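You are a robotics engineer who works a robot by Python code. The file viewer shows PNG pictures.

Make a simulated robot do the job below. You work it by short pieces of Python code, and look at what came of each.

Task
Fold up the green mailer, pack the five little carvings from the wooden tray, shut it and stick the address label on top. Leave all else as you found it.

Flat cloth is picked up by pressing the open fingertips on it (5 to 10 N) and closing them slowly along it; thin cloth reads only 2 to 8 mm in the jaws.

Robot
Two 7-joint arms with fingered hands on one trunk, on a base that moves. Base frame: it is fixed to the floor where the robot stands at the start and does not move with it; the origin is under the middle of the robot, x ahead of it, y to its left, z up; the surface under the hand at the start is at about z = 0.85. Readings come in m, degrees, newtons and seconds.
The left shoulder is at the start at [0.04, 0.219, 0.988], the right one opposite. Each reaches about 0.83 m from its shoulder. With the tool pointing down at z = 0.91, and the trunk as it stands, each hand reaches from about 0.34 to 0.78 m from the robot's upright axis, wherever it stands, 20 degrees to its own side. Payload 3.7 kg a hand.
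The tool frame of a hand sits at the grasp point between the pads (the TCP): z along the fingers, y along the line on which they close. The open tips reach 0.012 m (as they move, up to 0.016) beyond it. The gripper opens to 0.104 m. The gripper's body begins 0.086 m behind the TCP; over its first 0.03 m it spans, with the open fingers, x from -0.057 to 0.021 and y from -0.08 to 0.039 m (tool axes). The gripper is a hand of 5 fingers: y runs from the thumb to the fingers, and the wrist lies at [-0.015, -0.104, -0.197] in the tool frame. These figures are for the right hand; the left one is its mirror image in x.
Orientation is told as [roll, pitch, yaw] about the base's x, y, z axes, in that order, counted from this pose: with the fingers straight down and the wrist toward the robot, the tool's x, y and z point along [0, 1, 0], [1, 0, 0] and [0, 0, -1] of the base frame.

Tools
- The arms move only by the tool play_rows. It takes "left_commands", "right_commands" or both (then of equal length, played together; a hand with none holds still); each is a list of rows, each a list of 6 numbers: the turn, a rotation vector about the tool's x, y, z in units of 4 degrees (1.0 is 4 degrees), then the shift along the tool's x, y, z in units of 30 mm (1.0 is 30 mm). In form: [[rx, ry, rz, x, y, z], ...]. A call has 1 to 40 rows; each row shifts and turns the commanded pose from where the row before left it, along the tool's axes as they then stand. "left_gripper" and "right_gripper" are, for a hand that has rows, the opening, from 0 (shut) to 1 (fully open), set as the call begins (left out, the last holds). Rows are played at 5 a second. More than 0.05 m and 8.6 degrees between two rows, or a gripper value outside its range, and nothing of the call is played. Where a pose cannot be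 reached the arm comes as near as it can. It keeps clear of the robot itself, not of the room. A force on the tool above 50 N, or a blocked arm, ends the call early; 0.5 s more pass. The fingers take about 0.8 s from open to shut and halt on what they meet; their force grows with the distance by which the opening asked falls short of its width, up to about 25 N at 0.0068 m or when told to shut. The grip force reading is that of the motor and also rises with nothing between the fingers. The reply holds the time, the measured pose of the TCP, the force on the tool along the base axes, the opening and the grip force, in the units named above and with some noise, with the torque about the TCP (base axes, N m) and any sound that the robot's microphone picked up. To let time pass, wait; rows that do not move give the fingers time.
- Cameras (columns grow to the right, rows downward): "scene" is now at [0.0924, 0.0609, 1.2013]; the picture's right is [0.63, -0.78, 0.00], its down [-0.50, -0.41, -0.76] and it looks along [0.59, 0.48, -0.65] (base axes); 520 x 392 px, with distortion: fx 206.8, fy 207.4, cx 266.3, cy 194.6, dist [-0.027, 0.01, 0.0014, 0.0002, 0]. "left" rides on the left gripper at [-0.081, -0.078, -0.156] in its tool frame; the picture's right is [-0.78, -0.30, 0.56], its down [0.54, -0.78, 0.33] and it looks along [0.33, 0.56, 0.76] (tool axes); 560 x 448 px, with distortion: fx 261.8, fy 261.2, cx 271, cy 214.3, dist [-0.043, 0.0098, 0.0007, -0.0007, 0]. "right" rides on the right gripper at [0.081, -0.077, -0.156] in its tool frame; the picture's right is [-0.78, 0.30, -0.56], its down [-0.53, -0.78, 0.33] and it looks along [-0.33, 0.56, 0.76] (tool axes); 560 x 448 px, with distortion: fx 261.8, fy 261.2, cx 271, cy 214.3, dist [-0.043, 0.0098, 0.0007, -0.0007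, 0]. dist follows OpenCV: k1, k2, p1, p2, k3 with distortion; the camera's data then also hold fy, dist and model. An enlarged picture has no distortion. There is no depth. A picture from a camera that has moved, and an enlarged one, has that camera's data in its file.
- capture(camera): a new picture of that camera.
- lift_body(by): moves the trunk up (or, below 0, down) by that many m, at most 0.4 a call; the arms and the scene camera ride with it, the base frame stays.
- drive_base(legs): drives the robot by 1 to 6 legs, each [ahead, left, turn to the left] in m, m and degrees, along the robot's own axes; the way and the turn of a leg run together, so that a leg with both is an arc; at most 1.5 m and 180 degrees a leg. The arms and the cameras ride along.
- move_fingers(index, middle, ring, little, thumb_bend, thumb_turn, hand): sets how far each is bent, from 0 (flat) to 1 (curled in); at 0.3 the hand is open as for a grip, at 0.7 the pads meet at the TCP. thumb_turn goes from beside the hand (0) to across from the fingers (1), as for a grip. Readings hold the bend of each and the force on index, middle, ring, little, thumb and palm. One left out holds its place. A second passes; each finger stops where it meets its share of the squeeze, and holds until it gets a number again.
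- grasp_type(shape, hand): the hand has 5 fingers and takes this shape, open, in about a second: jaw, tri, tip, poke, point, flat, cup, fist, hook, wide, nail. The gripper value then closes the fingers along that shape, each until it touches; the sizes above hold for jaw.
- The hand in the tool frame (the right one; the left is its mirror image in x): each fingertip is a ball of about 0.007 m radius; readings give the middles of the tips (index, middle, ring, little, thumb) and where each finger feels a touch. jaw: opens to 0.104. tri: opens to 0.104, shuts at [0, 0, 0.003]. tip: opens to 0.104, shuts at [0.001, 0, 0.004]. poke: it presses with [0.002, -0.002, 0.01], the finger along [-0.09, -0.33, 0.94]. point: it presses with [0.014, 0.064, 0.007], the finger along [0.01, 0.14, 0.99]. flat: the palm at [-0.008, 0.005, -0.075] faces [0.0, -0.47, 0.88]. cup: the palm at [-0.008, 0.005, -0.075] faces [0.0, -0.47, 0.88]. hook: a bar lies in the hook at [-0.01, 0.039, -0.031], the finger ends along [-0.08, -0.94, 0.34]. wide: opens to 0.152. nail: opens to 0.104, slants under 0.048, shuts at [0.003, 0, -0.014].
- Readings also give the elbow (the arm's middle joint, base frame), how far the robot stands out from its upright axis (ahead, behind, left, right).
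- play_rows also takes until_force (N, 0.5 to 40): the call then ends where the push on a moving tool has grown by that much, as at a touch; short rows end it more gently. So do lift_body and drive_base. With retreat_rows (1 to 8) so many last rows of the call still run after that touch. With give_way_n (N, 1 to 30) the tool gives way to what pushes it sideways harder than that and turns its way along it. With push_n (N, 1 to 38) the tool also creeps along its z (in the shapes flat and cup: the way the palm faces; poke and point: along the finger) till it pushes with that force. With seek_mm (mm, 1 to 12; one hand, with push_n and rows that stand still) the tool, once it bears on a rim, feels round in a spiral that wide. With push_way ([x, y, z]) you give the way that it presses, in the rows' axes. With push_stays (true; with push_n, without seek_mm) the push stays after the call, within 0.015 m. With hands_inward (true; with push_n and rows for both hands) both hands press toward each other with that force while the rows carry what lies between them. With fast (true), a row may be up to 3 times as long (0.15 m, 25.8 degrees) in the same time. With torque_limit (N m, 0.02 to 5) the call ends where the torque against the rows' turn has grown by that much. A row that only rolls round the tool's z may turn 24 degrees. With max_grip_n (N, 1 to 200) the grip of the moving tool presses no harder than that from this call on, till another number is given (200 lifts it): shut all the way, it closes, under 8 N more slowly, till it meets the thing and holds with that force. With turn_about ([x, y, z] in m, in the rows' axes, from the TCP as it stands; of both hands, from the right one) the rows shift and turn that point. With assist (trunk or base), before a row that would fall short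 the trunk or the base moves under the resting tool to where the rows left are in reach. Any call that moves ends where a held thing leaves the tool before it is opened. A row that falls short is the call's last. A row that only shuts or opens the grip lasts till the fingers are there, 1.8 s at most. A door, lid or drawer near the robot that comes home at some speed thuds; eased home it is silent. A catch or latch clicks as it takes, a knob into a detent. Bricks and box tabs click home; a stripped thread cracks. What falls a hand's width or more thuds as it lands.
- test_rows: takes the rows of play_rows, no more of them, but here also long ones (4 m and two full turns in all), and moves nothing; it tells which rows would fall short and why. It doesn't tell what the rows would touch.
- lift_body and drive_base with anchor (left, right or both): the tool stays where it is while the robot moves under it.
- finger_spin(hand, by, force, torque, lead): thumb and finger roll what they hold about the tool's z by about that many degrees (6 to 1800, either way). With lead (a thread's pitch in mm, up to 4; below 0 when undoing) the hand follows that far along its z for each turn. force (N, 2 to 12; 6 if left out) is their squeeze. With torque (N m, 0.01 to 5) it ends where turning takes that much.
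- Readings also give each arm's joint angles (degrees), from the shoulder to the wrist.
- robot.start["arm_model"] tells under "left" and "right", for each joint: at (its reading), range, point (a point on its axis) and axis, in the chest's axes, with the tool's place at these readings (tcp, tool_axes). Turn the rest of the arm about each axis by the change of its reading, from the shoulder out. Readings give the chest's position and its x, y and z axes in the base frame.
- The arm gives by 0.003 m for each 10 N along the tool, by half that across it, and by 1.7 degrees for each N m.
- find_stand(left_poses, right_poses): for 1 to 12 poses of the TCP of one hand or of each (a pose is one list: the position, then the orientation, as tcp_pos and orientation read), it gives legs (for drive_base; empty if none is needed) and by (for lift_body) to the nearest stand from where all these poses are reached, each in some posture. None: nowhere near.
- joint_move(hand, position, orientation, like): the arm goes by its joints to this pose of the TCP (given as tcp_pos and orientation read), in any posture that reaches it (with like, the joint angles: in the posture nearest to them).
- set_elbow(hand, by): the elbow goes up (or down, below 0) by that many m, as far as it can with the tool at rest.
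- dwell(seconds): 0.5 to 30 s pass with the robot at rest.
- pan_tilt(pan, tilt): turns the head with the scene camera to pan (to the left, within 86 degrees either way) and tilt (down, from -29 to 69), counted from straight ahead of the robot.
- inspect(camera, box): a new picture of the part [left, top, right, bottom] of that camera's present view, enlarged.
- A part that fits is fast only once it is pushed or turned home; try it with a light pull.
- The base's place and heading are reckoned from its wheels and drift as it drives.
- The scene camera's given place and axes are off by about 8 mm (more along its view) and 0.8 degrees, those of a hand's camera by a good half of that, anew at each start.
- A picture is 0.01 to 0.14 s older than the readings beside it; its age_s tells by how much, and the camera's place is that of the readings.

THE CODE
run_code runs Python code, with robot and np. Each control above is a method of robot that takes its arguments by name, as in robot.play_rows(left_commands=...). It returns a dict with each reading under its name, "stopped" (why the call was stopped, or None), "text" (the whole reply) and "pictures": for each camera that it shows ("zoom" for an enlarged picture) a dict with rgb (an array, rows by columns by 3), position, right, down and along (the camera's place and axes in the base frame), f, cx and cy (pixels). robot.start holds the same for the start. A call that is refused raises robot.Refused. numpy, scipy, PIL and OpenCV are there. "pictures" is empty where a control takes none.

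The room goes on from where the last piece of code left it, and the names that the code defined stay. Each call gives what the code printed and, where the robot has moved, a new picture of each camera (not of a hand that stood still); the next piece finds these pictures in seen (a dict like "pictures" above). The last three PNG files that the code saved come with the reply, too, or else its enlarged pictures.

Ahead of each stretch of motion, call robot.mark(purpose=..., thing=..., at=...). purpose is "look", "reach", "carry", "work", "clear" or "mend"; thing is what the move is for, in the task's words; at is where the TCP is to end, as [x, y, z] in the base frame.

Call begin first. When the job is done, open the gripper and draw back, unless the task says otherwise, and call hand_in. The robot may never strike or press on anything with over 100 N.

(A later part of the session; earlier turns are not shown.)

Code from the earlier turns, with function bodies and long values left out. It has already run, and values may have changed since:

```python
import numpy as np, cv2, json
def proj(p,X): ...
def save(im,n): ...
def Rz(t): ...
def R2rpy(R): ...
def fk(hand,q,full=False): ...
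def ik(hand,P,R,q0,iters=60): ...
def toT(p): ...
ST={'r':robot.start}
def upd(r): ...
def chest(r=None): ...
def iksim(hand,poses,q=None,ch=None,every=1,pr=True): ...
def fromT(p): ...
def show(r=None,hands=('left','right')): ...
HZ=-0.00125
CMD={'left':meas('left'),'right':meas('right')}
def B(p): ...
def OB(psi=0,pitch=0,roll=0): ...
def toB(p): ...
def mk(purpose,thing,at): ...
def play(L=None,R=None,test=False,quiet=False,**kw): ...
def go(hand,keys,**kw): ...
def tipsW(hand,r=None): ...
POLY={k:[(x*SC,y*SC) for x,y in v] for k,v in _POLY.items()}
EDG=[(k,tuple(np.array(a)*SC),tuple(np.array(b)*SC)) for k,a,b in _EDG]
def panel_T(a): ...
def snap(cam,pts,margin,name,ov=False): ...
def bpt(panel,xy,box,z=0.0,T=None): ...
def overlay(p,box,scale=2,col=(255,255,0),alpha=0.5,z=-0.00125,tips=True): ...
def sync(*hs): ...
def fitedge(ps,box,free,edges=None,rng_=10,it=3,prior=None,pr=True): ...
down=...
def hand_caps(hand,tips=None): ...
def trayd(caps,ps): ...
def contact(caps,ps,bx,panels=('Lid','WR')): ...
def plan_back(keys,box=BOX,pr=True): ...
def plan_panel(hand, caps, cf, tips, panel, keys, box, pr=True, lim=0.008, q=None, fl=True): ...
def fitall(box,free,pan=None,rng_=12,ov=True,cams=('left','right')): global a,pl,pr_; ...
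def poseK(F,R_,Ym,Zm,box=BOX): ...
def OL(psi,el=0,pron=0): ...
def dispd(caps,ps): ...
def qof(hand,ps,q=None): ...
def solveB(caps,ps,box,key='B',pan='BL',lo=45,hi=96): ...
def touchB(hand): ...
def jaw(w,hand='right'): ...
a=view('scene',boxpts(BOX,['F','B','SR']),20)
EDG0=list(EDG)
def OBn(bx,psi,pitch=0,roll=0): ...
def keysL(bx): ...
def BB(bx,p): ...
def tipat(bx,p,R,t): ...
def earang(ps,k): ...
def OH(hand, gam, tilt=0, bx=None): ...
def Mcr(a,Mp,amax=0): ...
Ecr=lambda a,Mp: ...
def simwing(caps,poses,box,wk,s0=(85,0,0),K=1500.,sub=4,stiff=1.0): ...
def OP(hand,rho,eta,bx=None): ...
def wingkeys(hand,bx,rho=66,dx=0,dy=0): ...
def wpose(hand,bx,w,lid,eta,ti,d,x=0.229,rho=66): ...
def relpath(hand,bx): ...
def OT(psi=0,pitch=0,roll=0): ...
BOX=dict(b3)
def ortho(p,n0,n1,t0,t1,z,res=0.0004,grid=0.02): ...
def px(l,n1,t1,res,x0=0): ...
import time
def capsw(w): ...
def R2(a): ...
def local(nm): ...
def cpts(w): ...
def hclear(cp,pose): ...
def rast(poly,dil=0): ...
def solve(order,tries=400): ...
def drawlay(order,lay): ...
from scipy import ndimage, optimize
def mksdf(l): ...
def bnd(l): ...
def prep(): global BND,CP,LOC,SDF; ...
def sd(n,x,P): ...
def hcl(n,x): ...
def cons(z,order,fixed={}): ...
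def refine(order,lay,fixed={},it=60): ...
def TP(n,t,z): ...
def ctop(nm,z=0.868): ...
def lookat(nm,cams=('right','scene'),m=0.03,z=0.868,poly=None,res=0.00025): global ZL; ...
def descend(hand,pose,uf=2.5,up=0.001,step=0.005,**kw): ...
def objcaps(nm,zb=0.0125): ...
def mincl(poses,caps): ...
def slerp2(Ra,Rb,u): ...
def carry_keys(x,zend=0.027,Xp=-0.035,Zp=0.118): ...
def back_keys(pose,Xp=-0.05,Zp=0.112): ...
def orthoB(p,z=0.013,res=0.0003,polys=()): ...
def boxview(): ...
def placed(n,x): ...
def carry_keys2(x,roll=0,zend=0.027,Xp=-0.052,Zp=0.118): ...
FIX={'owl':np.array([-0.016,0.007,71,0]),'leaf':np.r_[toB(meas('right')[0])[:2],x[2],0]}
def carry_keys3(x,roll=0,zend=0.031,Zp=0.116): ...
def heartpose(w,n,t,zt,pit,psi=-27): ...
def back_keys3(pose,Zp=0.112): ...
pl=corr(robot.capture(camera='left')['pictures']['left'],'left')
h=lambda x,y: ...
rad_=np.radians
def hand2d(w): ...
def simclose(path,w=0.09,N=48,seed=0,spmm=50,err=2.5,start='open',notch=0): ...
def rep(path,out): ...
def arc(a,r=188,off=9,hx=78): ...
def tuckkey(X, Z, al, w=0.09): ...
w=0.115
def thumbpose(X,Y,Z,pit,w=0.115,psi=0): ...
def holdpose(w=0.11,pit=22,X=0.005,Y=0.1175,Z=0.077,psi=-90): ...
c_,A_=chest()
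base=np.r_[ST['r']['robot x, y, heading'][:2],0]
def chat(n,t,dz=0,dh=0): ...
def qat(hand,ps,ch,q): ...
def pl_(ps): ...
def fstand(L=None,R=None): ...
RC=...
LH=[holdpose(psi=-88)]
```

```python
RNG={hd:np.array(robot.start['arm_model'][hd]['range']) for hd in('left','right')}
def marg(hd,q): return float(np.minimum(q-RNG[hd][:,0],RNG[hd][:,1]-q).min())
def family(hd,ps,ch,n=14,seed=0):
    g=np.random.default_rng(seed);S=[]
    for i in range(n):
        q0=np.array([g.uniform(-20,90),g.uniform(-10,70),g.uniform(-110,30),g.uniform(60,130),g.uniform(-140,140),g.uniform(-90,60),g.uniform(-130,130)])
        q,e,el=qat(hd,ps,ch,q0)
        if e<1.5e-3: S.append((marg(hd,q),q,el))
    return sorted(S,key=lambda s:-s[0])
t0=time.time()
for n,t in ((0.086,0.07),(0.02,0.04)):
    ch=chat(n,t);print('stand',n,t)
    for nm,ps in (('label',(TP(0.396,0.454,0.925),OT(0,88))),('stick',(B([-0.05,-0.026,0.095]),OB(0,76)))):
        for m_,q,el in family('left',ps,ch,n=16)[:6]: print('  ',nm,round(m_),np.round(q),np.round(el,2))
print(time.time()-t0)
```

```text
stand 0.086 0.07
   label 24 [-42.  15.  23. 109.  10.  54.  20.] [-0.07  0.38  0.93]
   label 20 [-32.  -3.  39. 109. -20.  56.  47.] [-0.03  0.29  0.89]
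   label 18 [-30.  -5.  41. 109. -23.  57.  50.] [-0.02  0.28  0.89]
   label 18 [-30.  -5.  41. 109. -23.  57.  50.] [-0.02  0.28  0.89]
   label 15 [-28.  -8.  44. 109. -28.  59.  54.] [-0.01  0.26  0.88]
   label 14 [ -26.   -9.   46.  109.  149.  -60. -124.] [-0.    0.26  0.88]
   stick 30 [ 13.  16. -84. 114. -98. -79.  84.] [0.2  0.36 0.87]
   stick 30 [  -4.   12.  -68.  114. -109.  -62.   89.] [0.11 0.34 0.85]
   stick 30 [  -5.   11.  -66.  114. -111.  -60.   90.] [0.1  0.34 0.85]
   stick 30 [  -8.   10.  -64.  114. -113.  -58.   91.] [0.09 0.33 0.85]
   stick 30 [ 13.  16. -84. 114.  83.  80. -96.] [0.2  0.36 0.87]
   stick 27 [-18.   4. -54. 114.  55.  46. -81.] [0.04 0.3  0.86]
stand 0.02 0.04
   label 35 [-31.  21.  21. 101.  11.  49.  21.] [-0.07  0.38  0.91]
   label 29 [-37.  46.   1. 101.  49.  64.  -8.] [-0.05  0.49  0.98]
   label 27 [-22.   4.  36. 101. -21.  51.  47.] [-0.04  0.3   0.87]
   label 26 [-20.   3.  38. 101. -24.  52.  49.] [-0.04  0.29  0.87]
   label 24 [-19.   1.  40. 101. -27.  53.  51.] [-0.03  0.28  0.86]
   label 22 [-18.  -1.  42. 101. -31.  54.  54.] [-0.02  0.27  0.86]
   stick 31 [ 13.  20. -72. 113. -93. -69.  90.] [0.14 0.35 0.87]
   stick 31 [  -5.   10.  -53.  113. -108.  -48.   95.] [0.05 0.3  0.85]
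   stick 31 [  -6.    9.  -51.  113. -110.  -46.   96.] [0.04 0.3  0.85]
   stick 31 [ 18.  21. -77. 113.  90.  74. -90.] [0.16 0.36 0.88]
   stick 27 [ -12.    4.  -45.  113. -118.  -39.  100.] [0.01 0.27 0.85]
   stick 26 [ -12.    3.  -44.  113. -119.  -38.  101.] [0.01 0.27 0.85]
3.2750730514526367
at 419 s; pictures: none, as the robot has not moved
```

```python
for n,t in ((0.02,0.07),(-0.02,0.09),(0.0,0.11)):
    ch=chat(n,t);print('stand',n,t)
    for psi in (0,12):
        q=[60,25,-70,100,40,-70,60];s=''
        for nm,ps in (('hook',thumbpose(0.13,0.01,0.27,14,psi=psi)),('mid',thumbpose(-0.06,0.01,0.21,16,psi=psi)),('fold',thumbpose(-0.09,0.01,0.028,31,psi=psi)),('push',thumbpose(-0.14,0.0,0.13,5,psi=psi)),('in',thumbpose(-0.069,0.0,0.079,14,psi=psi))):
            q,e,el=qat('right',ps,ch,q);print('  ',psi,nm,np.round(q),'%.3f'%e,np.round(el,2))
    q,e,el=qat('left',holdpose(psi=-88),ch,ST['r']['left_joint angles']);print('  L hold',np.round(q),'%.3f'%e,np.round(el,2))
    q=[-31,21,21,101,11,49,21]
    for nm,ps in (('pre',(TP(0.35,0.454,0.925),OT(0,88))),('label',(TP(0.396,0.454,0.925),OT(0,88))),('mid',(TP(0.38,0.25,0.97),OT(-3,85))),('stick',(B([-0.05,-0.026,0.095]),OB(0,76))),('out',(B([-0.11,-0.026,0.095]),OB(0,76)))):
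        q,e,el=qat('left',ps,ch,q);print('  L',nm,np.round(q),'%.3f'%e,np.round(el,2))
```

```text
stand 0.02 0.07
   0 hook [ 93.   8. -66.  68.  39. -86.  56.] 0.000 [ 0.38 -0.17  1.19]
   0 mid [  86.   15.  -72.  117.   38. -112.   85.] 0.000 [ 0.37 -0.21  1.15]
   0 fold [  67.   15. -100.  123.   -3. -112.  101.] 0.000 [ 0.35 -0.21  1.04]
   0 push [  82.   17.  -82.  127.   46. -113.  101.] 0.000 [ 0.37 -0.22  1.13]
   0 in [  79.   20.  -91.  119.   29. -101.   98.] 0.000 [ 0.36 -0.23  1.11]
   12 hook [ 92.  10. -65.  69.  45. -79.  46.] 0.000 [ 0.38 -0.18  1.19]
   12 mid [  85.   19.  -71.  119.   40. -102.   77.] 0.000 [ 0.37 -0.23  1.15]
   12 fold [ 63.  21. -96. 126.  -8. -98.  91.] 0.000 [ 0.33 -0.24  1.03]
   12 push [  73.   18.  -73.  128.   39. -110.   84.] 0.000 [ 0.36 -0.22  1.08]
   12 in [ 69.  23. -81. 121.  23. -95.  80.] 0.000 [ 0.34 -0.25  1.07]
  L hold [ 50.  45. -47.  82. 117. -75. -73.] 0.000 [0.25 0.51 1.03]
  L pre [-39.  16.  22. 108.  10.  52.  19.] 0.000 [-0.12  0.39  0.92]
  L label [-31.  17.  19. 105.   9.  48.  18.] 0.000 [-0.08  0.39  0.9 ]
  L mid [-37.   0.  -4. 127.  -1.  32.  -1.] 0.000 [-0.12  0.29  0.9 ]
  L stick [-27. -21. -29. 109.   2.  25. -35.] 0.000 [-0.06  0.17  0.9 ]
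  L out [-36. -15. -35. 114.   7.  30. -41.] 0.000 [-0.1   0.2   0.91]
stand -0.02 0.09
   0 hook [ 94.   6. -66.  56.  39. -79.  49.] 0.000 [ 0.34 -0.14  1.2 ]
   0 mid [  85.   19.  -70.  112.   36. -106.   79.] 0.000 [ 0.33 -0.21  1.15]
   0 fold [  64.   21.  -94.  120.   -5. -103.   94.] 0.000 [ 0.29 -0.22  1.03]
   0 push [  73.   20.  -72.  123.   37. -112.   86.] 0.000 [ 0.31 -0.22  1.08]
   0 in [ 70.  23. -79. 114.  22. -98.  84.] 0.000 [ 0.3  -0.23  1.07]
   12 hook [ 93.   8. -64.  57.  46. -72.  38.] 0.000 [ 0.34 -0.15  1.19]
   12 mid [ 84.  22. -69. 113.  39. -96.  70.] 0.000 [ 0.32 -0.23  1.14]
   12 fold [ 60.  26. -89. 122.  -8. -89.  86.] 0.000 [ 0.27 -0.25  1.02]
   12 push [  72.   23.  -71.  124.   39. -103.   77.] 0.000 [ 0.31 -0.23  1.08]
   12 in [ 68.  26. -77. 116.  24. -88.  74.] 0.000 [ 0.3  -0.25  1.06]
  L hold [ 55.  37. -48.  70. 114. -78. -75.] 0.000 [0.24 0.49 1.03]
  L pre [-33.  15.  18. 107.   9.  47.  16.] 0.000 [-0.13  0.4   0.9 ]
  L label [-24.  17.  15. 103.   9.  44.  15.] 0.000 [-0.09  0.41  0.88]
  L mid [-29.  -1.  -7. 123.  -1.  28.  -5.] 0.000 [-0.12  0.3   0.88]
  L stick [-17. -21. -30. 102.  17.  25. -48.] 0.000 [-0.05  0.19  0.88]
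  L out [-26. -15. -36. 108.  21.  29. -53.] 0.000 [-0.1   0.22  0.89]
stand 0.0 0.11
   0 hook [ 92.  12. -65.  66.  40. -83.  51.] 0.000 [ 0.35 -0.15  1.19]
   0 mid [  85.   23.  -70.  118.   38. -108.   80.] 0.000 [ 0.34 -0.21  1.15]
   0 fold [  63.   24.  -95.  125.   -7. -105.   95.] 0.000 [ 0.31 -0.22  1.03]
   0 push [  74.   25.  -73.  129.   40. -113.   90.] 0.000 [ 0.33 -0.22  1.09]
   0 in [ 71.  27. -82. 120.  24. -99.  87.] 0.000 [ 0.32 -0.23  1.08]
   12 hook [ 91.  14. -64.  67.  47. -76.  40.] 0.000 [ 0.35 -0.16  1.18]
   12 mid [ 84.  26. -68. 119.  41. -98.  72.] 0.000 [ 0.33 -0.23  1.14]
   12 fold [ 59.  30. -90. 128.  -9. -90.  86.] 0.000 [ 0.28 -0.25  1.02]
   12 push [  72.   26.  -71.  130.   40. -105.   79.] 0.000 [ 0.32 -0.23  1.08]
   12 in [ 67.  30. -77. 122.  24. -89.  75.] 0.000 [ 0.3  -0.25  1.06]
  L hold [ 53.  39. -49.  78. 113. -74. -70.] 0.000 [0.25 0.52 1.02]
  L pre [-36.  13.  17. 110.   8.  48.  14.] 0.000 [-0.13  0.41  0.91]
  L label [-28.  14.  14. 107.   8.  44.  13.] 0.000 [-0.09  0.42  0.89]
  L mid [-33.  -3. -10. 125.  -2.  30.  -7.] 0.000 [-0.12  0.31  0.89]
  L stick [-19. -21. -34. 101.  20.  28. -53.] 0.000 [-0.04  0.21  0.89]
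  L out [-27. -15. -41. 107.  24.  33. -59.] 0.000 [-0.08  0.24  0.89]
at 419 s; pictures: none, as the robot has not moved
```

```python
sync('right','left');P0,R0_=CMD['right'];b0=toB(P0)
prehook=thumbpose(0.135,0.012,0.312,14,psi=14)
kR=[(B([b0[0]-0.007,b0[1],0.05]),R0_),(B([-0.004,0.042,0.09]),OB(-2,14)),(B([-0.005,0.028,0.20]),OB(10,14)),(B([0.015,0.02,0.305]),OB(14,14)),(B([0.10,0.022,0.333]),OB(14,14)),prehook]
PR=[CMD['right']]*2+go('right',kR,v=0.04,w=7)
mincl(PR,capsw(0.053));iksim('right',PR,every=3)
hp_=holdpose(psi=-70,Y=0.145,Z=0.125)
PL=go('left',[hp_],n=len(PR))
cLh=hand_caps('left',jaw(0.11,'left'))
mincl(PL,cLh);print([dispd(cLh,p) for p in PL[::4]]);iksim('left',PL,every=5)
t=play(L=PL,R=PR,test=True)
```

```text
0:6(B/middle2) 1:6(B/middle2) 2:12(B/middle2) 3:30 4:39 13:33
0 [  66.  -19.  -94.   80.   17. -106.  104.] err 0.000 elbow [ 0.42 -0.08  1.05]
3 [  66.  -19.  -87.   88.   15. -113.   98.] err 0.003 elbow [ 0.42 -0.08  1.05]
6 [  88.  -12.  -83.  102.   38. -110.   96.] err 0.000 elbow [ 0.47 -0.11  1.16]
9 [ 109.   -6.  -78.   98.   59. -100.   90.] err 0.000 elbow [ 0.47 -0.14  1.27]
12 [113.  -4. -82.  79.  62. -86.  74.] err 0.000 elbow [ 0.46 -0.15  1.29]
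15 [108. -10. -81.  56.  59. -77.  58.] err 0.000 elbow [ 0.46 -0.12  1.27]
14:39 15:37
[(0.046, 0.138), (0.03, 0.14), (0.026, 0.146), (0.038, 0.157)]
0 [ 46. 101. -51. 101. 149. -59. -74.] err 0.000 elbow [-0.    0.47  1.21]
5 [ 55.  95. -61. 100. 146. -61. -77.] err 0.000 elbow [0.01 0.48 1.18]
10 [ 52.  91. -61.  98. 147. -62. -81.] err 0.000 elbow [0.04 0.48 1.17]
15 [ 42.  85. -52.  96. 145. -64. -84.] err 0.000 elbow [0.06 0.48 1.14]
TEST 16 rows: every row is in reach
left fingertips at the last pose, as now bent (base frame): [[0.411, 0.355, 0.953], [0.423, 0.367, 0.952], [0.437, 0.374, 0.956], [0.45, 0.384, 0.967], [0.413, 0.364, 0.955]]
right fingertips at the last pose, as now bent (base frame): [[0.675, 0.245, 1.182], [0.681, 0.23, 1.182], [0.681, 0.212, 1.185], [0.686, 0.198, 1.197], [0.624, 0.218, 1.169]]
at 419 s; pictures: scene
```

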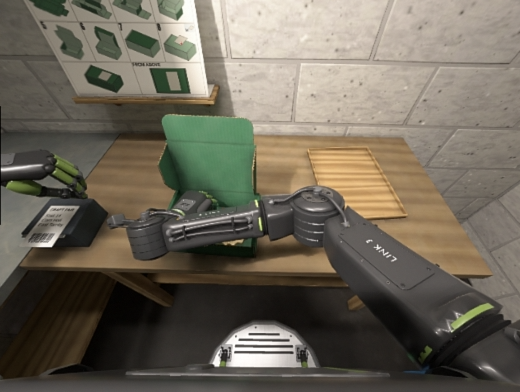

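```python
mk('reach','mailer lid and left wall',prehook[0])
r=play(L=PL,R=PR,right_gripper=0.053/0.152,left_gripper=0.11/0.152)
save(orthoB(boxview(),polys=[placed(n,FIX[n]) for n in FIX]),'a.png')
print(r['stands out'],r['left_fingertips'])
```

```text
left off target 0.0021 m 0.3 deg
  right off target 0.0035 m 0.3 deg
t 423.2 stopped: None
  left tcp [0.4123, 0.3648, 0.9531] ori [0.0, -21.8, -61.5] F [-0.1, 0.7, 0.4] w 0.1095 fing [0.0, 0.0, 0.0, 0.0, 0.0, 0.1] q [37.2, 85.0, -45.7, 96.2, 144.1, -64.3, -83.6]
  right tcp [0.6528, 0.2305, 1.179] ori [-0.1, -13.8, 23.0] F [0.7, 0.2, 0.4] w 0.0521 fing [0.1, 0.0, 0.0, 0.1, 0.0, 0.0] q [113.1, -9.3, -89.2, 55.5, 67.6, -72.2, 60.1]
  >> left joints allow a turn about the tool's z of: [120.0, -100.0]
  >> right joints allow a turn about the tool's z of: [20.0, -70.0]
[0.661, 0.341, 0.595, 0.278] [[-0.0063, 0.061, 0.001], [0.0116, 0.0621, 0.0008], [0.0282, 0.0623, -0.0027], [0.0417, 0.057, -0.019], [-0.0006, -0.0635, 0.0]]
at 423 s; pictures: scene, right, left, a.png
```

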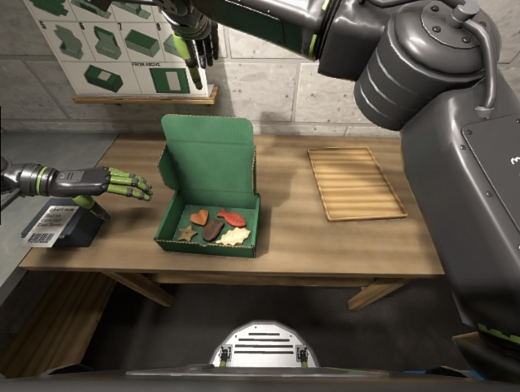

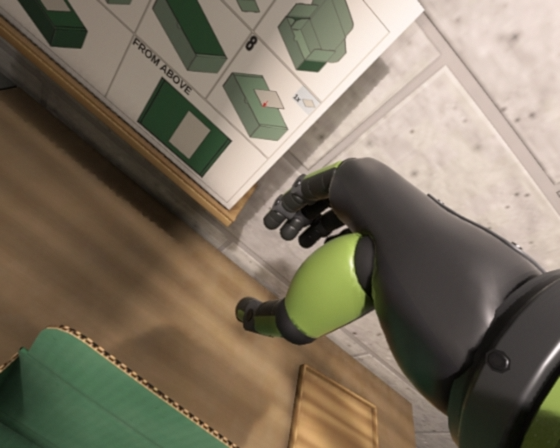

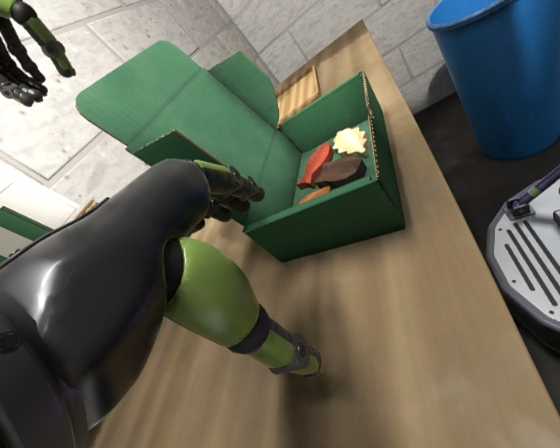

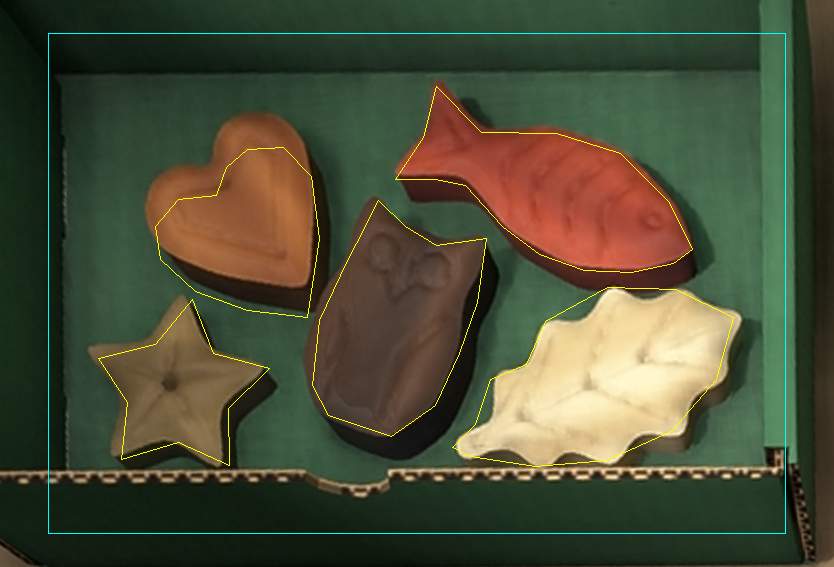

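```python
PACKED=boxview()
mk('reach','mailer lid and left wall',prehook[0])
r=upd(robot.drive_base(legs=[[-0.086,0.159,0]],anchor='both'));show(r)
print(r['robot x, y, heading'],toT(np.r_[r['robot x, y, heading'][:2],0]))
sync()
b4=fitall(BOX,['x','y','th'] if False else ['C0','C1','th'],ov=False) if False else None
```

```text
t 427.5 stopped: None
  left tcp [0.4162, 0.3606, 0.9542] ori [0.0, -21.8, -61.7] F [-0.6, 0.8, 0.2] w 0.1095 fing [0.0, 0.1, 0.0, 0.0, 0.1, 0.1] q [54.0, 58.6, -53.6, 96.7, 117.7, -55.8, -55.4]
  right tcp [0.6553, 0.2233, 1.1784] ori [0.0, -13.9, 22.8] F [0.7, -1.0, -0.6] w 0.0521 fing [0.0, 0.0, 0.1, 0.0, 0.1, 0.1] q [108.7, 9.1, -87.9, 56.1, 69.9, -64.5, 42.7]
[-0.0147, 0.0797, 12.6] [0.0037 0.081  0.    ]
at 427 s; pictures: scene, right, left, 1094_zoom.png
```

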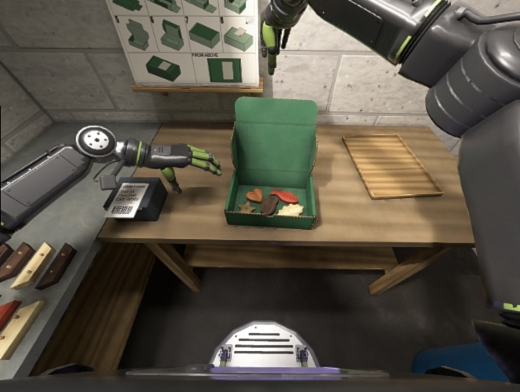

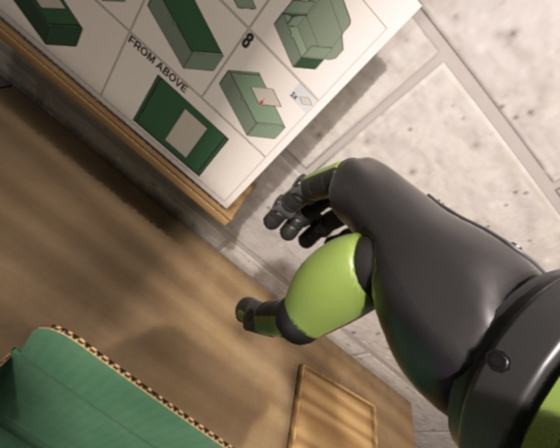

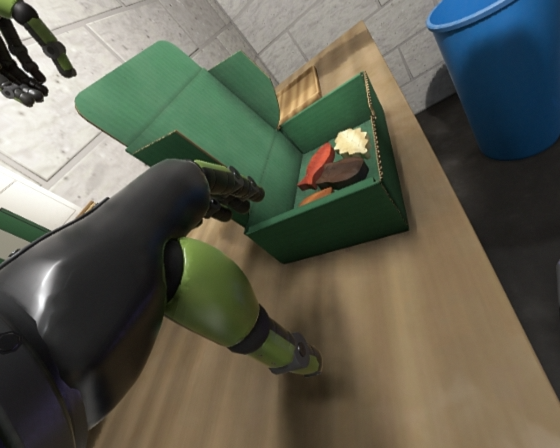

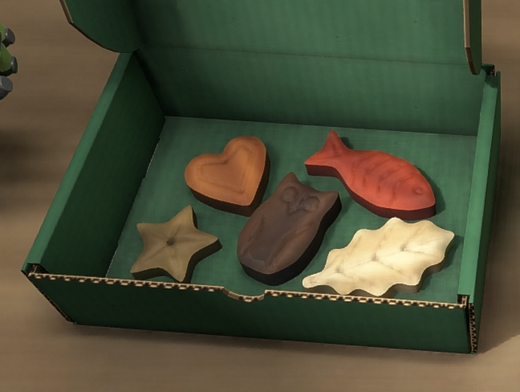

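```python
EDG[:]=EDG0
b4=fitall(BOX,['x','y','th','Lid','F'],cams=('left',))
b4l=fitedge([pl],b4,['x','y','z','th'],rng_=5,it=3)
b4s=fitedge([a],b4,['x','y','th'],rng_=8,it=3)
print(np.round(toB(b4['C']),4),np.round(toB(b4l['C']),4),np.round(toB(b4s['C']),4))
```

```text
C T [0.4863 0.0548 0.8512] th 10.5 pit 0.0 rol 0.0 {'F': 80.7, 'B': 85.1, 'Lid': -4.0, 'FL': 90.0, 'FR': 90.0, 'BL': 90.0, 'BR': 90.0, 'WL': 88.5, 'WR': 87.5, 'SL': 89.0, 'SR': 90.0, 'TL': 88.0, 'TR': 88.0, 'IL': 93.0, 'IR': 92.0} [22, 34] res 0.50
C T [0.4862 0.0536 0.8518] th 11.0 pit 0.0 rol 0.0 {'F': 80.7, 'B': 85.1, 'Lid': -4.0, 'FL': 90.0, 'FR': 90.0, 'BL': 90.0, 'BR': 90.0, 'WL': 88.5, 'WR': 87.5, 'SL': 89.0, 'SR': 90.0, 'TL': 88.0, 'TR': 88.0, 'IL': 93.0, 'IR': 92.0} [35] res 0.50
C T [0.4868 0.0551 0.8512] th 9.9 pit 0.0 rol 0.0 {'F': 80.7, 'B': 85.1, 'Lid': -4.0, 'FL': 90.0, 'FR': 90.0, 'BL': 90.0, 'BR': 90.0, 'WL': 88.5, 'WR': 87.5, 'SL': 89.0, 'SR': 90.0, 'TL': 88.0, 'TR': 88.0, 'IL': 93.0, 'IR': 92.0} [26] res 0.53
[ 0.0011 -0.0066  0.    ] [ 0.0011 -0.0079  0.0006] [ 0.0016 -0.0063  0.    ]
at 427 s; pictures: a.png, b.png, c.png
```

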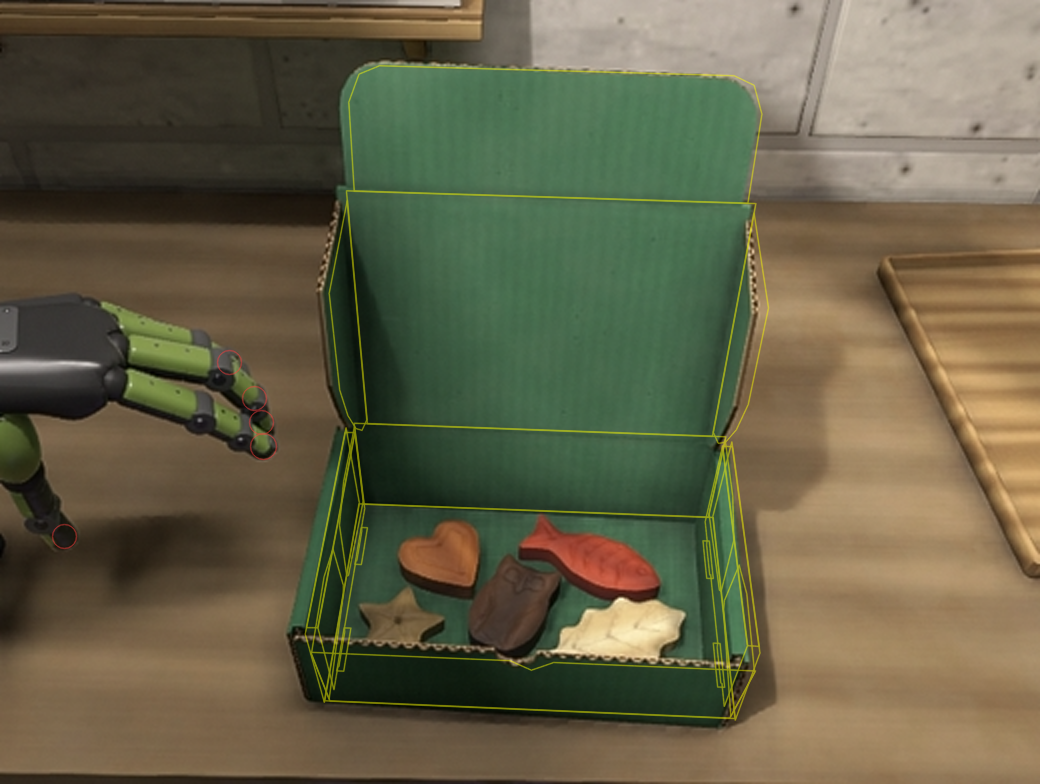

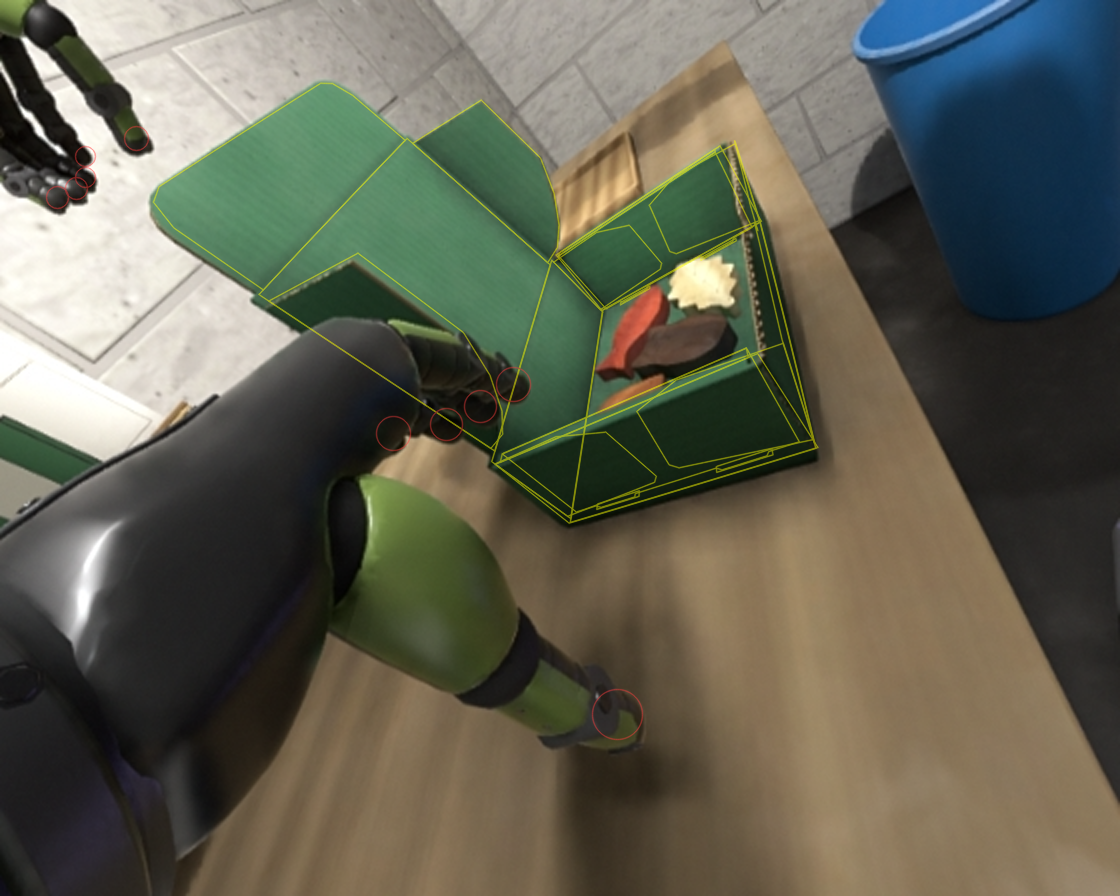

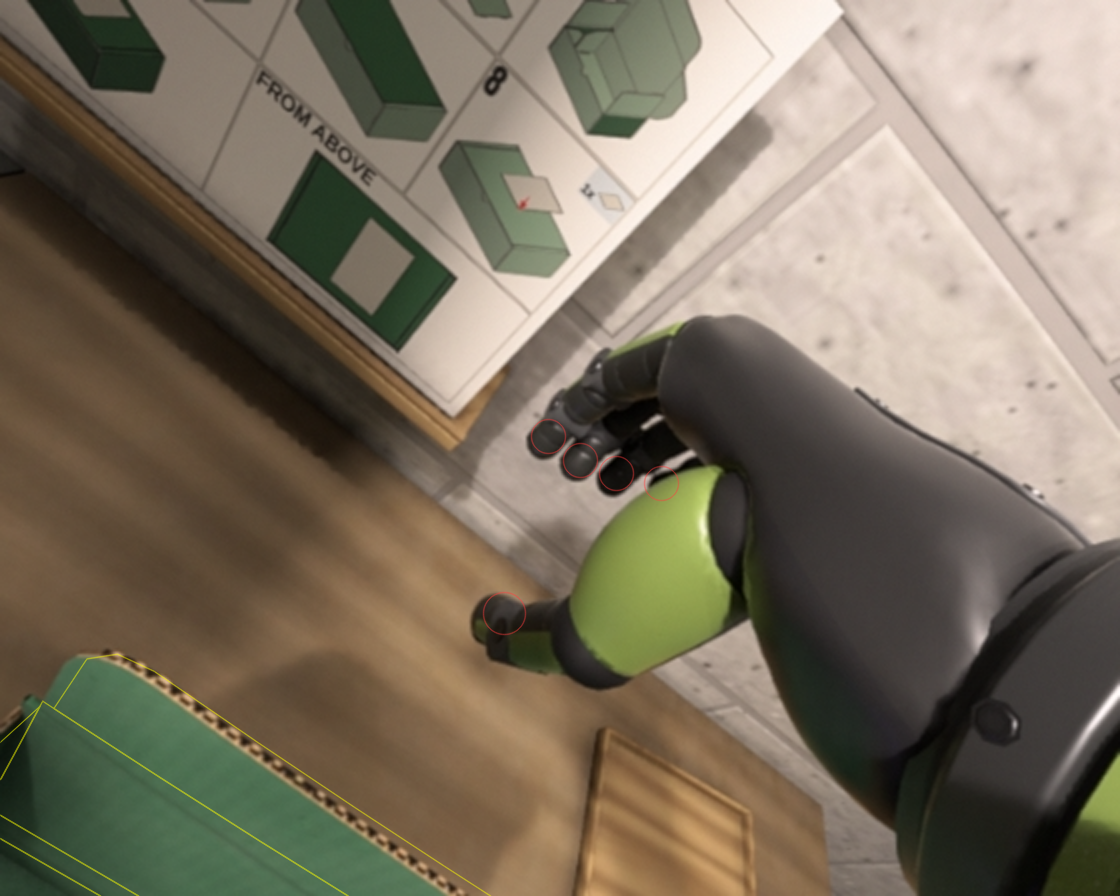

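```python
def fitpts(obs,box,free,pr=True):
    def mkb(v):
        b=dict(box,C=box['C'].copy(),a=dict(box['a']))
        for n,x in zip(free,v):
            if n in('x','y','z'): b['C']['xyz'.index(n)]+=x*0.001
            elif n=='th': b['th']+=np.radians(x)
            else: b['a'][n]=box['a'][n]+x
        return b
    def f(v):
        b=mkb(v);T=panel_T(b['a']);r=[]
        for p,pan,xy,uv in obs:
            W=bpt(pan,xy[:2],b,xy[2] if len(xy)>2 else HZ,T);dist=(W-p['position'])@p['along']
            r+=list((proj(p,W)[0]-uv)*dist/p['f']*1000)
        return np.r_[r,np.array(v)/30]
    s=optimize.least_squares(f,np.zeros(len(free)),loss='soft_l1');b=mkb(s.x)
    if pr: print(dict(zip(free,np.round(s.x,1))),'C',np.round(toT(b['C']),4),'th %.1f'%np.degrees(b['th']),'res mm',np.round(np.hypot(*s.fun[:2*len(obs)].reshape(-1,2).T),1))
    return b
print(POLY['SL'],POLY['TL'])
oS=[(a,'Lid',(0.2931,0.1066),h(338,186)),(a,'Lid',(0.2931,-0.1066),h(748,203)),(a,'F',(-0.1445,0.1148),h(297,634)),(a,'F',(-0.1445,-0.1148),h(741,666)),(a,'WL',(0.2665,0.1671),h(320,290)),(a,'WR',(0.2665,-0.1671),h(756,306)),(a,'base',(-0.0771,0.118,-0.0025),h(305,700)),(a,'base',(-0.0771,-0.118,-0.0025),h(727,726))]
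oL=[(pl,'Lid',(0.2931,0.1066),h(252,296)),(pl,'WL',(0.2665,0.1671),h(354,258)),(pl,'WR',(0.2665,-0.1671),h(481,100)),(pl,'F',(-0.1445,-0.1148),h(728,144)),(pl,'F',(-0.1445,0.1148),h(762,356)),(pl,'base',(-0.0765,0.119,-0.0025),h(818,460)),(pl,'base',(0.0765,0.119,-0.0025),h(567,528))]
bS=fitpts(oS,BOX,['x','y','th','Lid']);bL=fitpts(oL,BOX,['x','y','z','th','Lid']);b5=fitpts(oS+oL,BOX,['x','y','th','Lid','WL','WR'])
save(overlay(a,b5),'a.png');save(overlay(pl,b5),'b.png')
```

```text
[(-0.07687499999999999, 0.117875), (-0.07687499999999999, 0.18736999999999998), (0.07687499999999999, 0.18736999999999998), (0.07687499999999999, 0.117875)] [(-0.07277499999999999, 0.18736999999999998), (-0.07277499999999999, 0.1934175), (0.07277499999999999, 0.1934175), (0.07277499999999999, 0.18736999999999998)]
{'x': np.float64(-0.1), 'y': np.float64(-0.4), 'th': np.float64(0.5), 'Lid': np.float64(-0.8)} C [0.4855 0.0612 0.8512] th 9.3 res mm [0.9 0.7 1.3 2.1 1.8 0.9 3.3 3.3]
{'x': np.float64(0.4), 'y': np.float64(-2.0), 'z': np.float64(0.7), 'th': np.float64(0.8), 'Lid': np.float64(0.4)} C [0.4855 0.0595 0.8519] th 9.5 res mm [0.9 1.1 1.5 1.1 0.7 0.3 0.8]
{'x': np.float64(0.1), 'y': np.float64(-1.2), 'th': np.float64(0.7), 'Lid': np.float64(-0.0), 'WL': np.float64(0.7), 'WR': np.float64(1.4)} C [0.4855 0.0603 0.8512] th 9.4 res mm [1.7 1.4 2.  2.  0.6 1.7 4.3 2.2 2.1 1.3 0.4 1.8 0.5 1.  1.7]
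at 427 s; pictures: a.png, b.png
```

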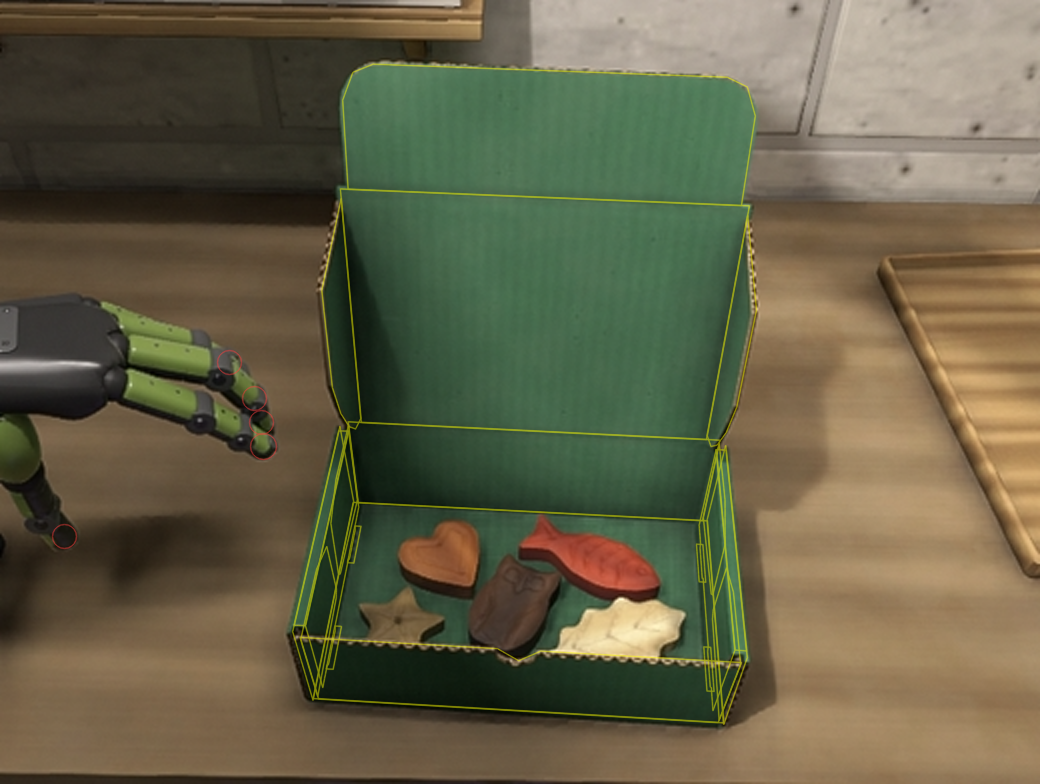

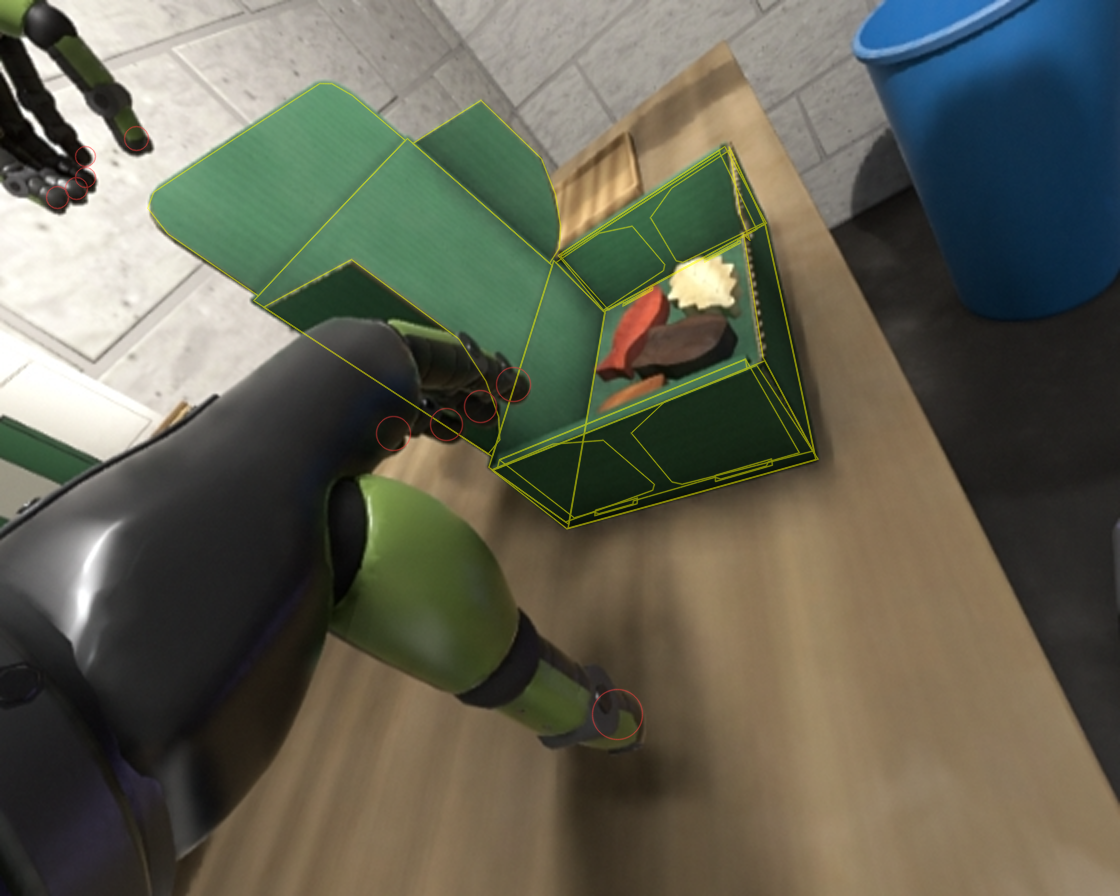

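```python
BOX=dict(b5);BOX['a']=dict(b5['a']);RB=Rz(BOX['th']);TT=panel_T(BOX['a'])
tL=np.array(ST['r']['left_fingertips']);midL=(tL[0]+tL[1])/2
def holdp(X,Y,Z,psi=-91,pit=22): R=OB(psi,pit);return (B([X,Y,Z])-R@midL,R)
hL=holdp(0.0,0.1185,0.085);print(np.round(toB(tL@hL[1].T+hL[0]),4))
kL=[holdp(0.0,0.126,0.105,-86),hL]
hook0=thumbpose(0.134,0.012,0.262,14,psi=10)
PL=go('left',kL,v=0.02,w=4.5);PR=go('right',[thumbpose(0.137,0.012,0.30,14,psi=12),hook0],n=len(PL))
cLh=hand_caps('left');mincl(PL,cLh);print([dispd(cLh,p) for p in PL[::2]]);mincl(PR,capsw(0.115))
t=play(L=PL,R=PR,test=True)
if 'every row' in t['text']:
    mk('reach','mailer left wall and lid',hL[0])
    r=play(L=PL,R=PR,right_gripper=0.115/0.152,max_grip_n=200)
    print(np.round(toB(tipsW('left')),4),np.round(toB(tipsW('right')),4),r['right_fingertips'])
    snap('scene',np.array([B([i*.08,j,z]) for i in(-1,1) for j in(0.08,0.16) for z in (0.05,0.1)]),4,'a.png',ov=True)
    snap('left',np.array([B([i*.08,j,z]) for i in(-1,1) for j in(0.09,0.13) for z in (0.04,0.1)]),4,'b.png',ov=True);
```

```text
[[-0.0089  0.1191  0.0847]
 [ 0.0089  0.1179  0.0853]
 [ 0.0256  0.1187  0.0886]
 [ 0.0394  0.1278  0.1043]
 [-0.0012  0.2348  0.039 ]]
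0:32 1:29 2:23 3:19 4:16 5:8(TL/index3)
[(0.048, 0.153), (0.054, 0.148), (0.051, 0.136)]
0:29 1:22 2:14 3:10(Flap/thumb3) 4:10(Flap/thumb3) 5:10(Flap/thumbIP)
TEST 6 rows: every row is in reach
left fingertips at the last pose, as now bent (base frame): [[0.431, 0.285, 0.936], [0.448, 0.286, 0.935], [0.465, 0.29, 0.939], [0.478, 0.301, 0.956], [0.42, 0.4, 0.891]]
right fingertips at the last pose, as now bent (base frame): [[0.681, 0.241, 1.134], [0.687, 0.225, 1.134], [0.692, 0.21, 1.138], [0.695, 0.195, 1.15], [0.62, 0.213, 1.118]]
  left off target 0.0018 m 0.1 deg
  right off target 0.0024 m 0.3 deg
t 429.2 stopped: None
  left tcp [0.4286, 0.3428, 0.9125] ori [0.0, -21.9, -81.6] F [0.4, 0.2, -0.5] w 0.1095 fing [0.0, 0.1, 0.0, 0.0, 0.0, 0.0] q [56.2, 44.6, -54.6, 77.2, 121.2, -75.3, -76.0]
  right tcp [0.6515, 0.2252, 1.1275] ori [-0.2, -14.1, 19.7] F [-0.1, 0.0, 0.1] w 0.1168 fing [0.1, 0.1, 0.1, 0.0, 0.0, 0.0] q [104.8, 10.5, -90.6, 62.8, 63.0, -64.0, 52.8]
  >> left joints allow a turn about the tool's z of: [110.0, -220.0]
  >> right joints allow a turn about the tool's z of: [60.0, -60.0]
[[-0.009   0.1202  0.0831]
 [ 0.0088  0.1189  0.0837]
 [ 0.0255  0.1197  0.087 ]
 [ 0.0393  0.1288  0.1027]
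 [-0.0013  0.2359  0.0376]] [[ 0.2588  0.042   0.2912]
 [ 0.2636  0.0245  0.2911]
 [ 0.2655  0.0084  0.295 ]
 [ 0.2603 -0.0088  0.3139]
 [ 0.1362  0.014   0.2626]] [[0.0065, 0.0638, 0.0006], [-0.0115, 0.0653, 0.0012], [-0.0277, 0.0653, -0.0028], [-0.0438, 0.062, -0.023], [0.0008, -0.065, -0.0022]]
at 429 s; pictures: scene, right, left, a.png, b.png
```

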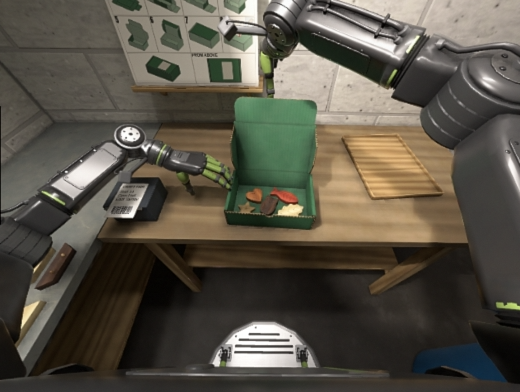

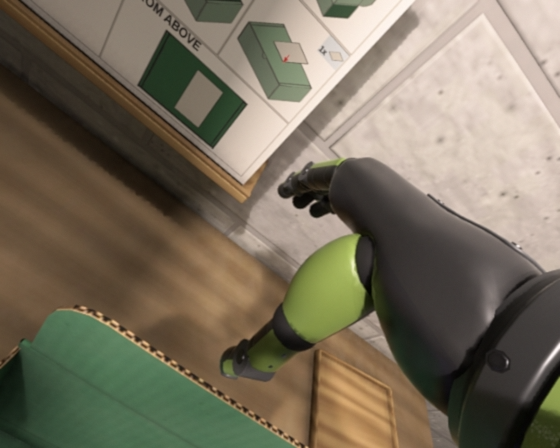

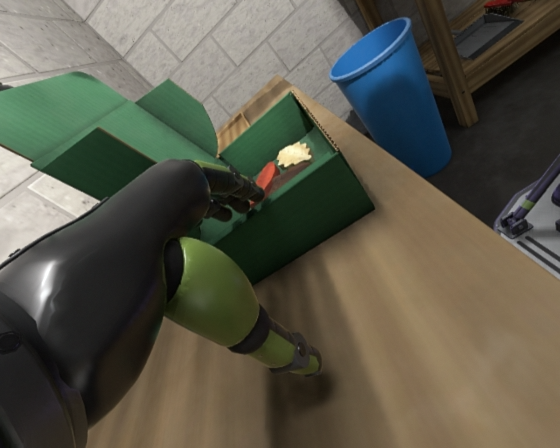

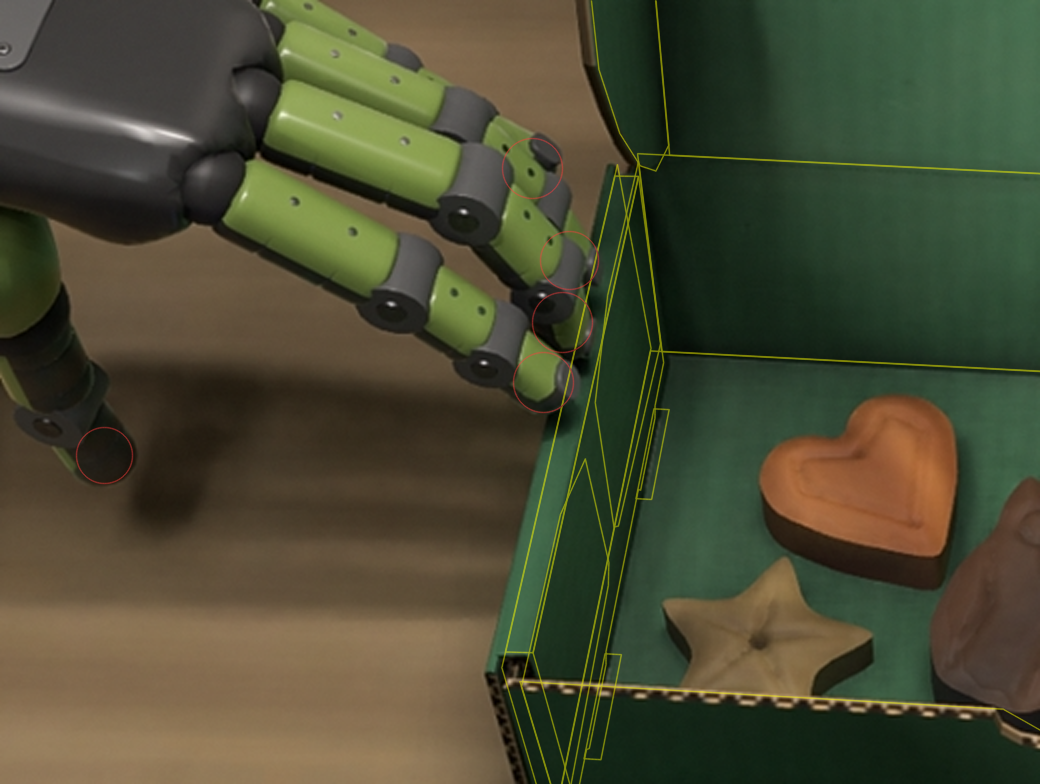

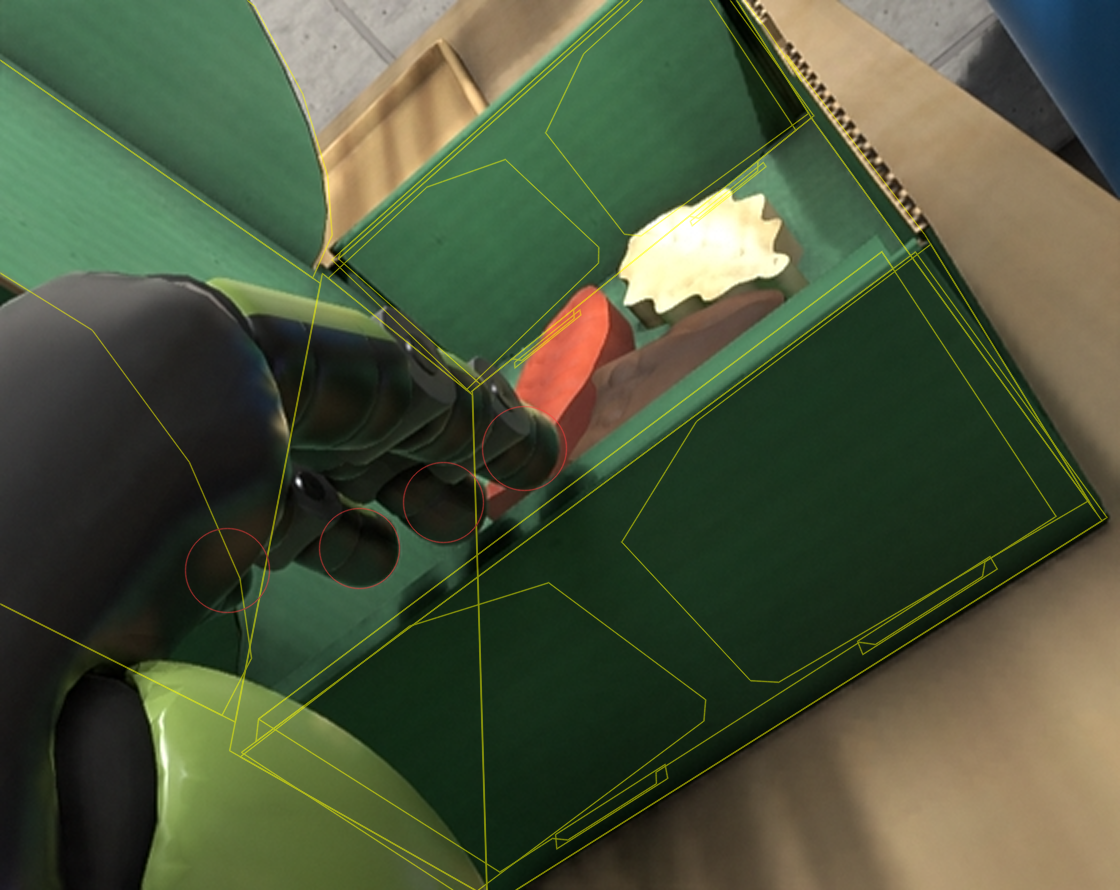

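```python
hL=holdp(0.0,0.117,0.0755,psi=-90)
mk('work','mailer left wall (hold)',hL[0])
Pk=go('left',[holdp(0.0,0.117,0.080,psi=-90),hL],n=2,ease=False)+[hL]*3
r=play(L=Pk,push_n=18,push_way=down(hL[1]),push_stays=True)
print(np.round(toB(tipsW('left')),4),touchB('left'))
snap('scene',np.array([B([i*.08,j,z]) for i in(-1,1) for j in(0.08,0.16) for z in (0.05,0.1)]),4,'a.png',ov=True)
snap('left',np.array([B([i*.08,j,z]) for i in(-1,1) for j in(0.09,0.13) for z in (0.04,0.1)]),4,'b.png',ov=True);
```

```text
left off target 0.0043 m 2.4 deg
t 430.7 stopped: None
  left tcp [0.4282, 0.3412, 0.9003] ori [0.7, -24.3, -80.7] F [-1.1, 4.0, 18.6] w 0.1089 fing [6.7, 11.6, 0.0, 0.0, 0.0, 0.0] q [53.5, 44.2, -53.2, 75.8, 122.5, -74.0, -78.9]
  >> left joints allow a turn about the tool's z of: [110.0, -220.0]
[[-0.0088  0.1173  0.0741]
 [ 0.0093  0.1156  0.0734]
 [ 0.0252  0.1196  0.0772]
 [ 0.0392  0.1299  0.0929]
 [-0.0029  0.2334  0.023 ]] [[-0.0081, 0.1158, 0.0707], [0.0081, 0.115, 0.0695], None, None, None]
at 431 s; pictures: scene, left, a.png, b.png
```

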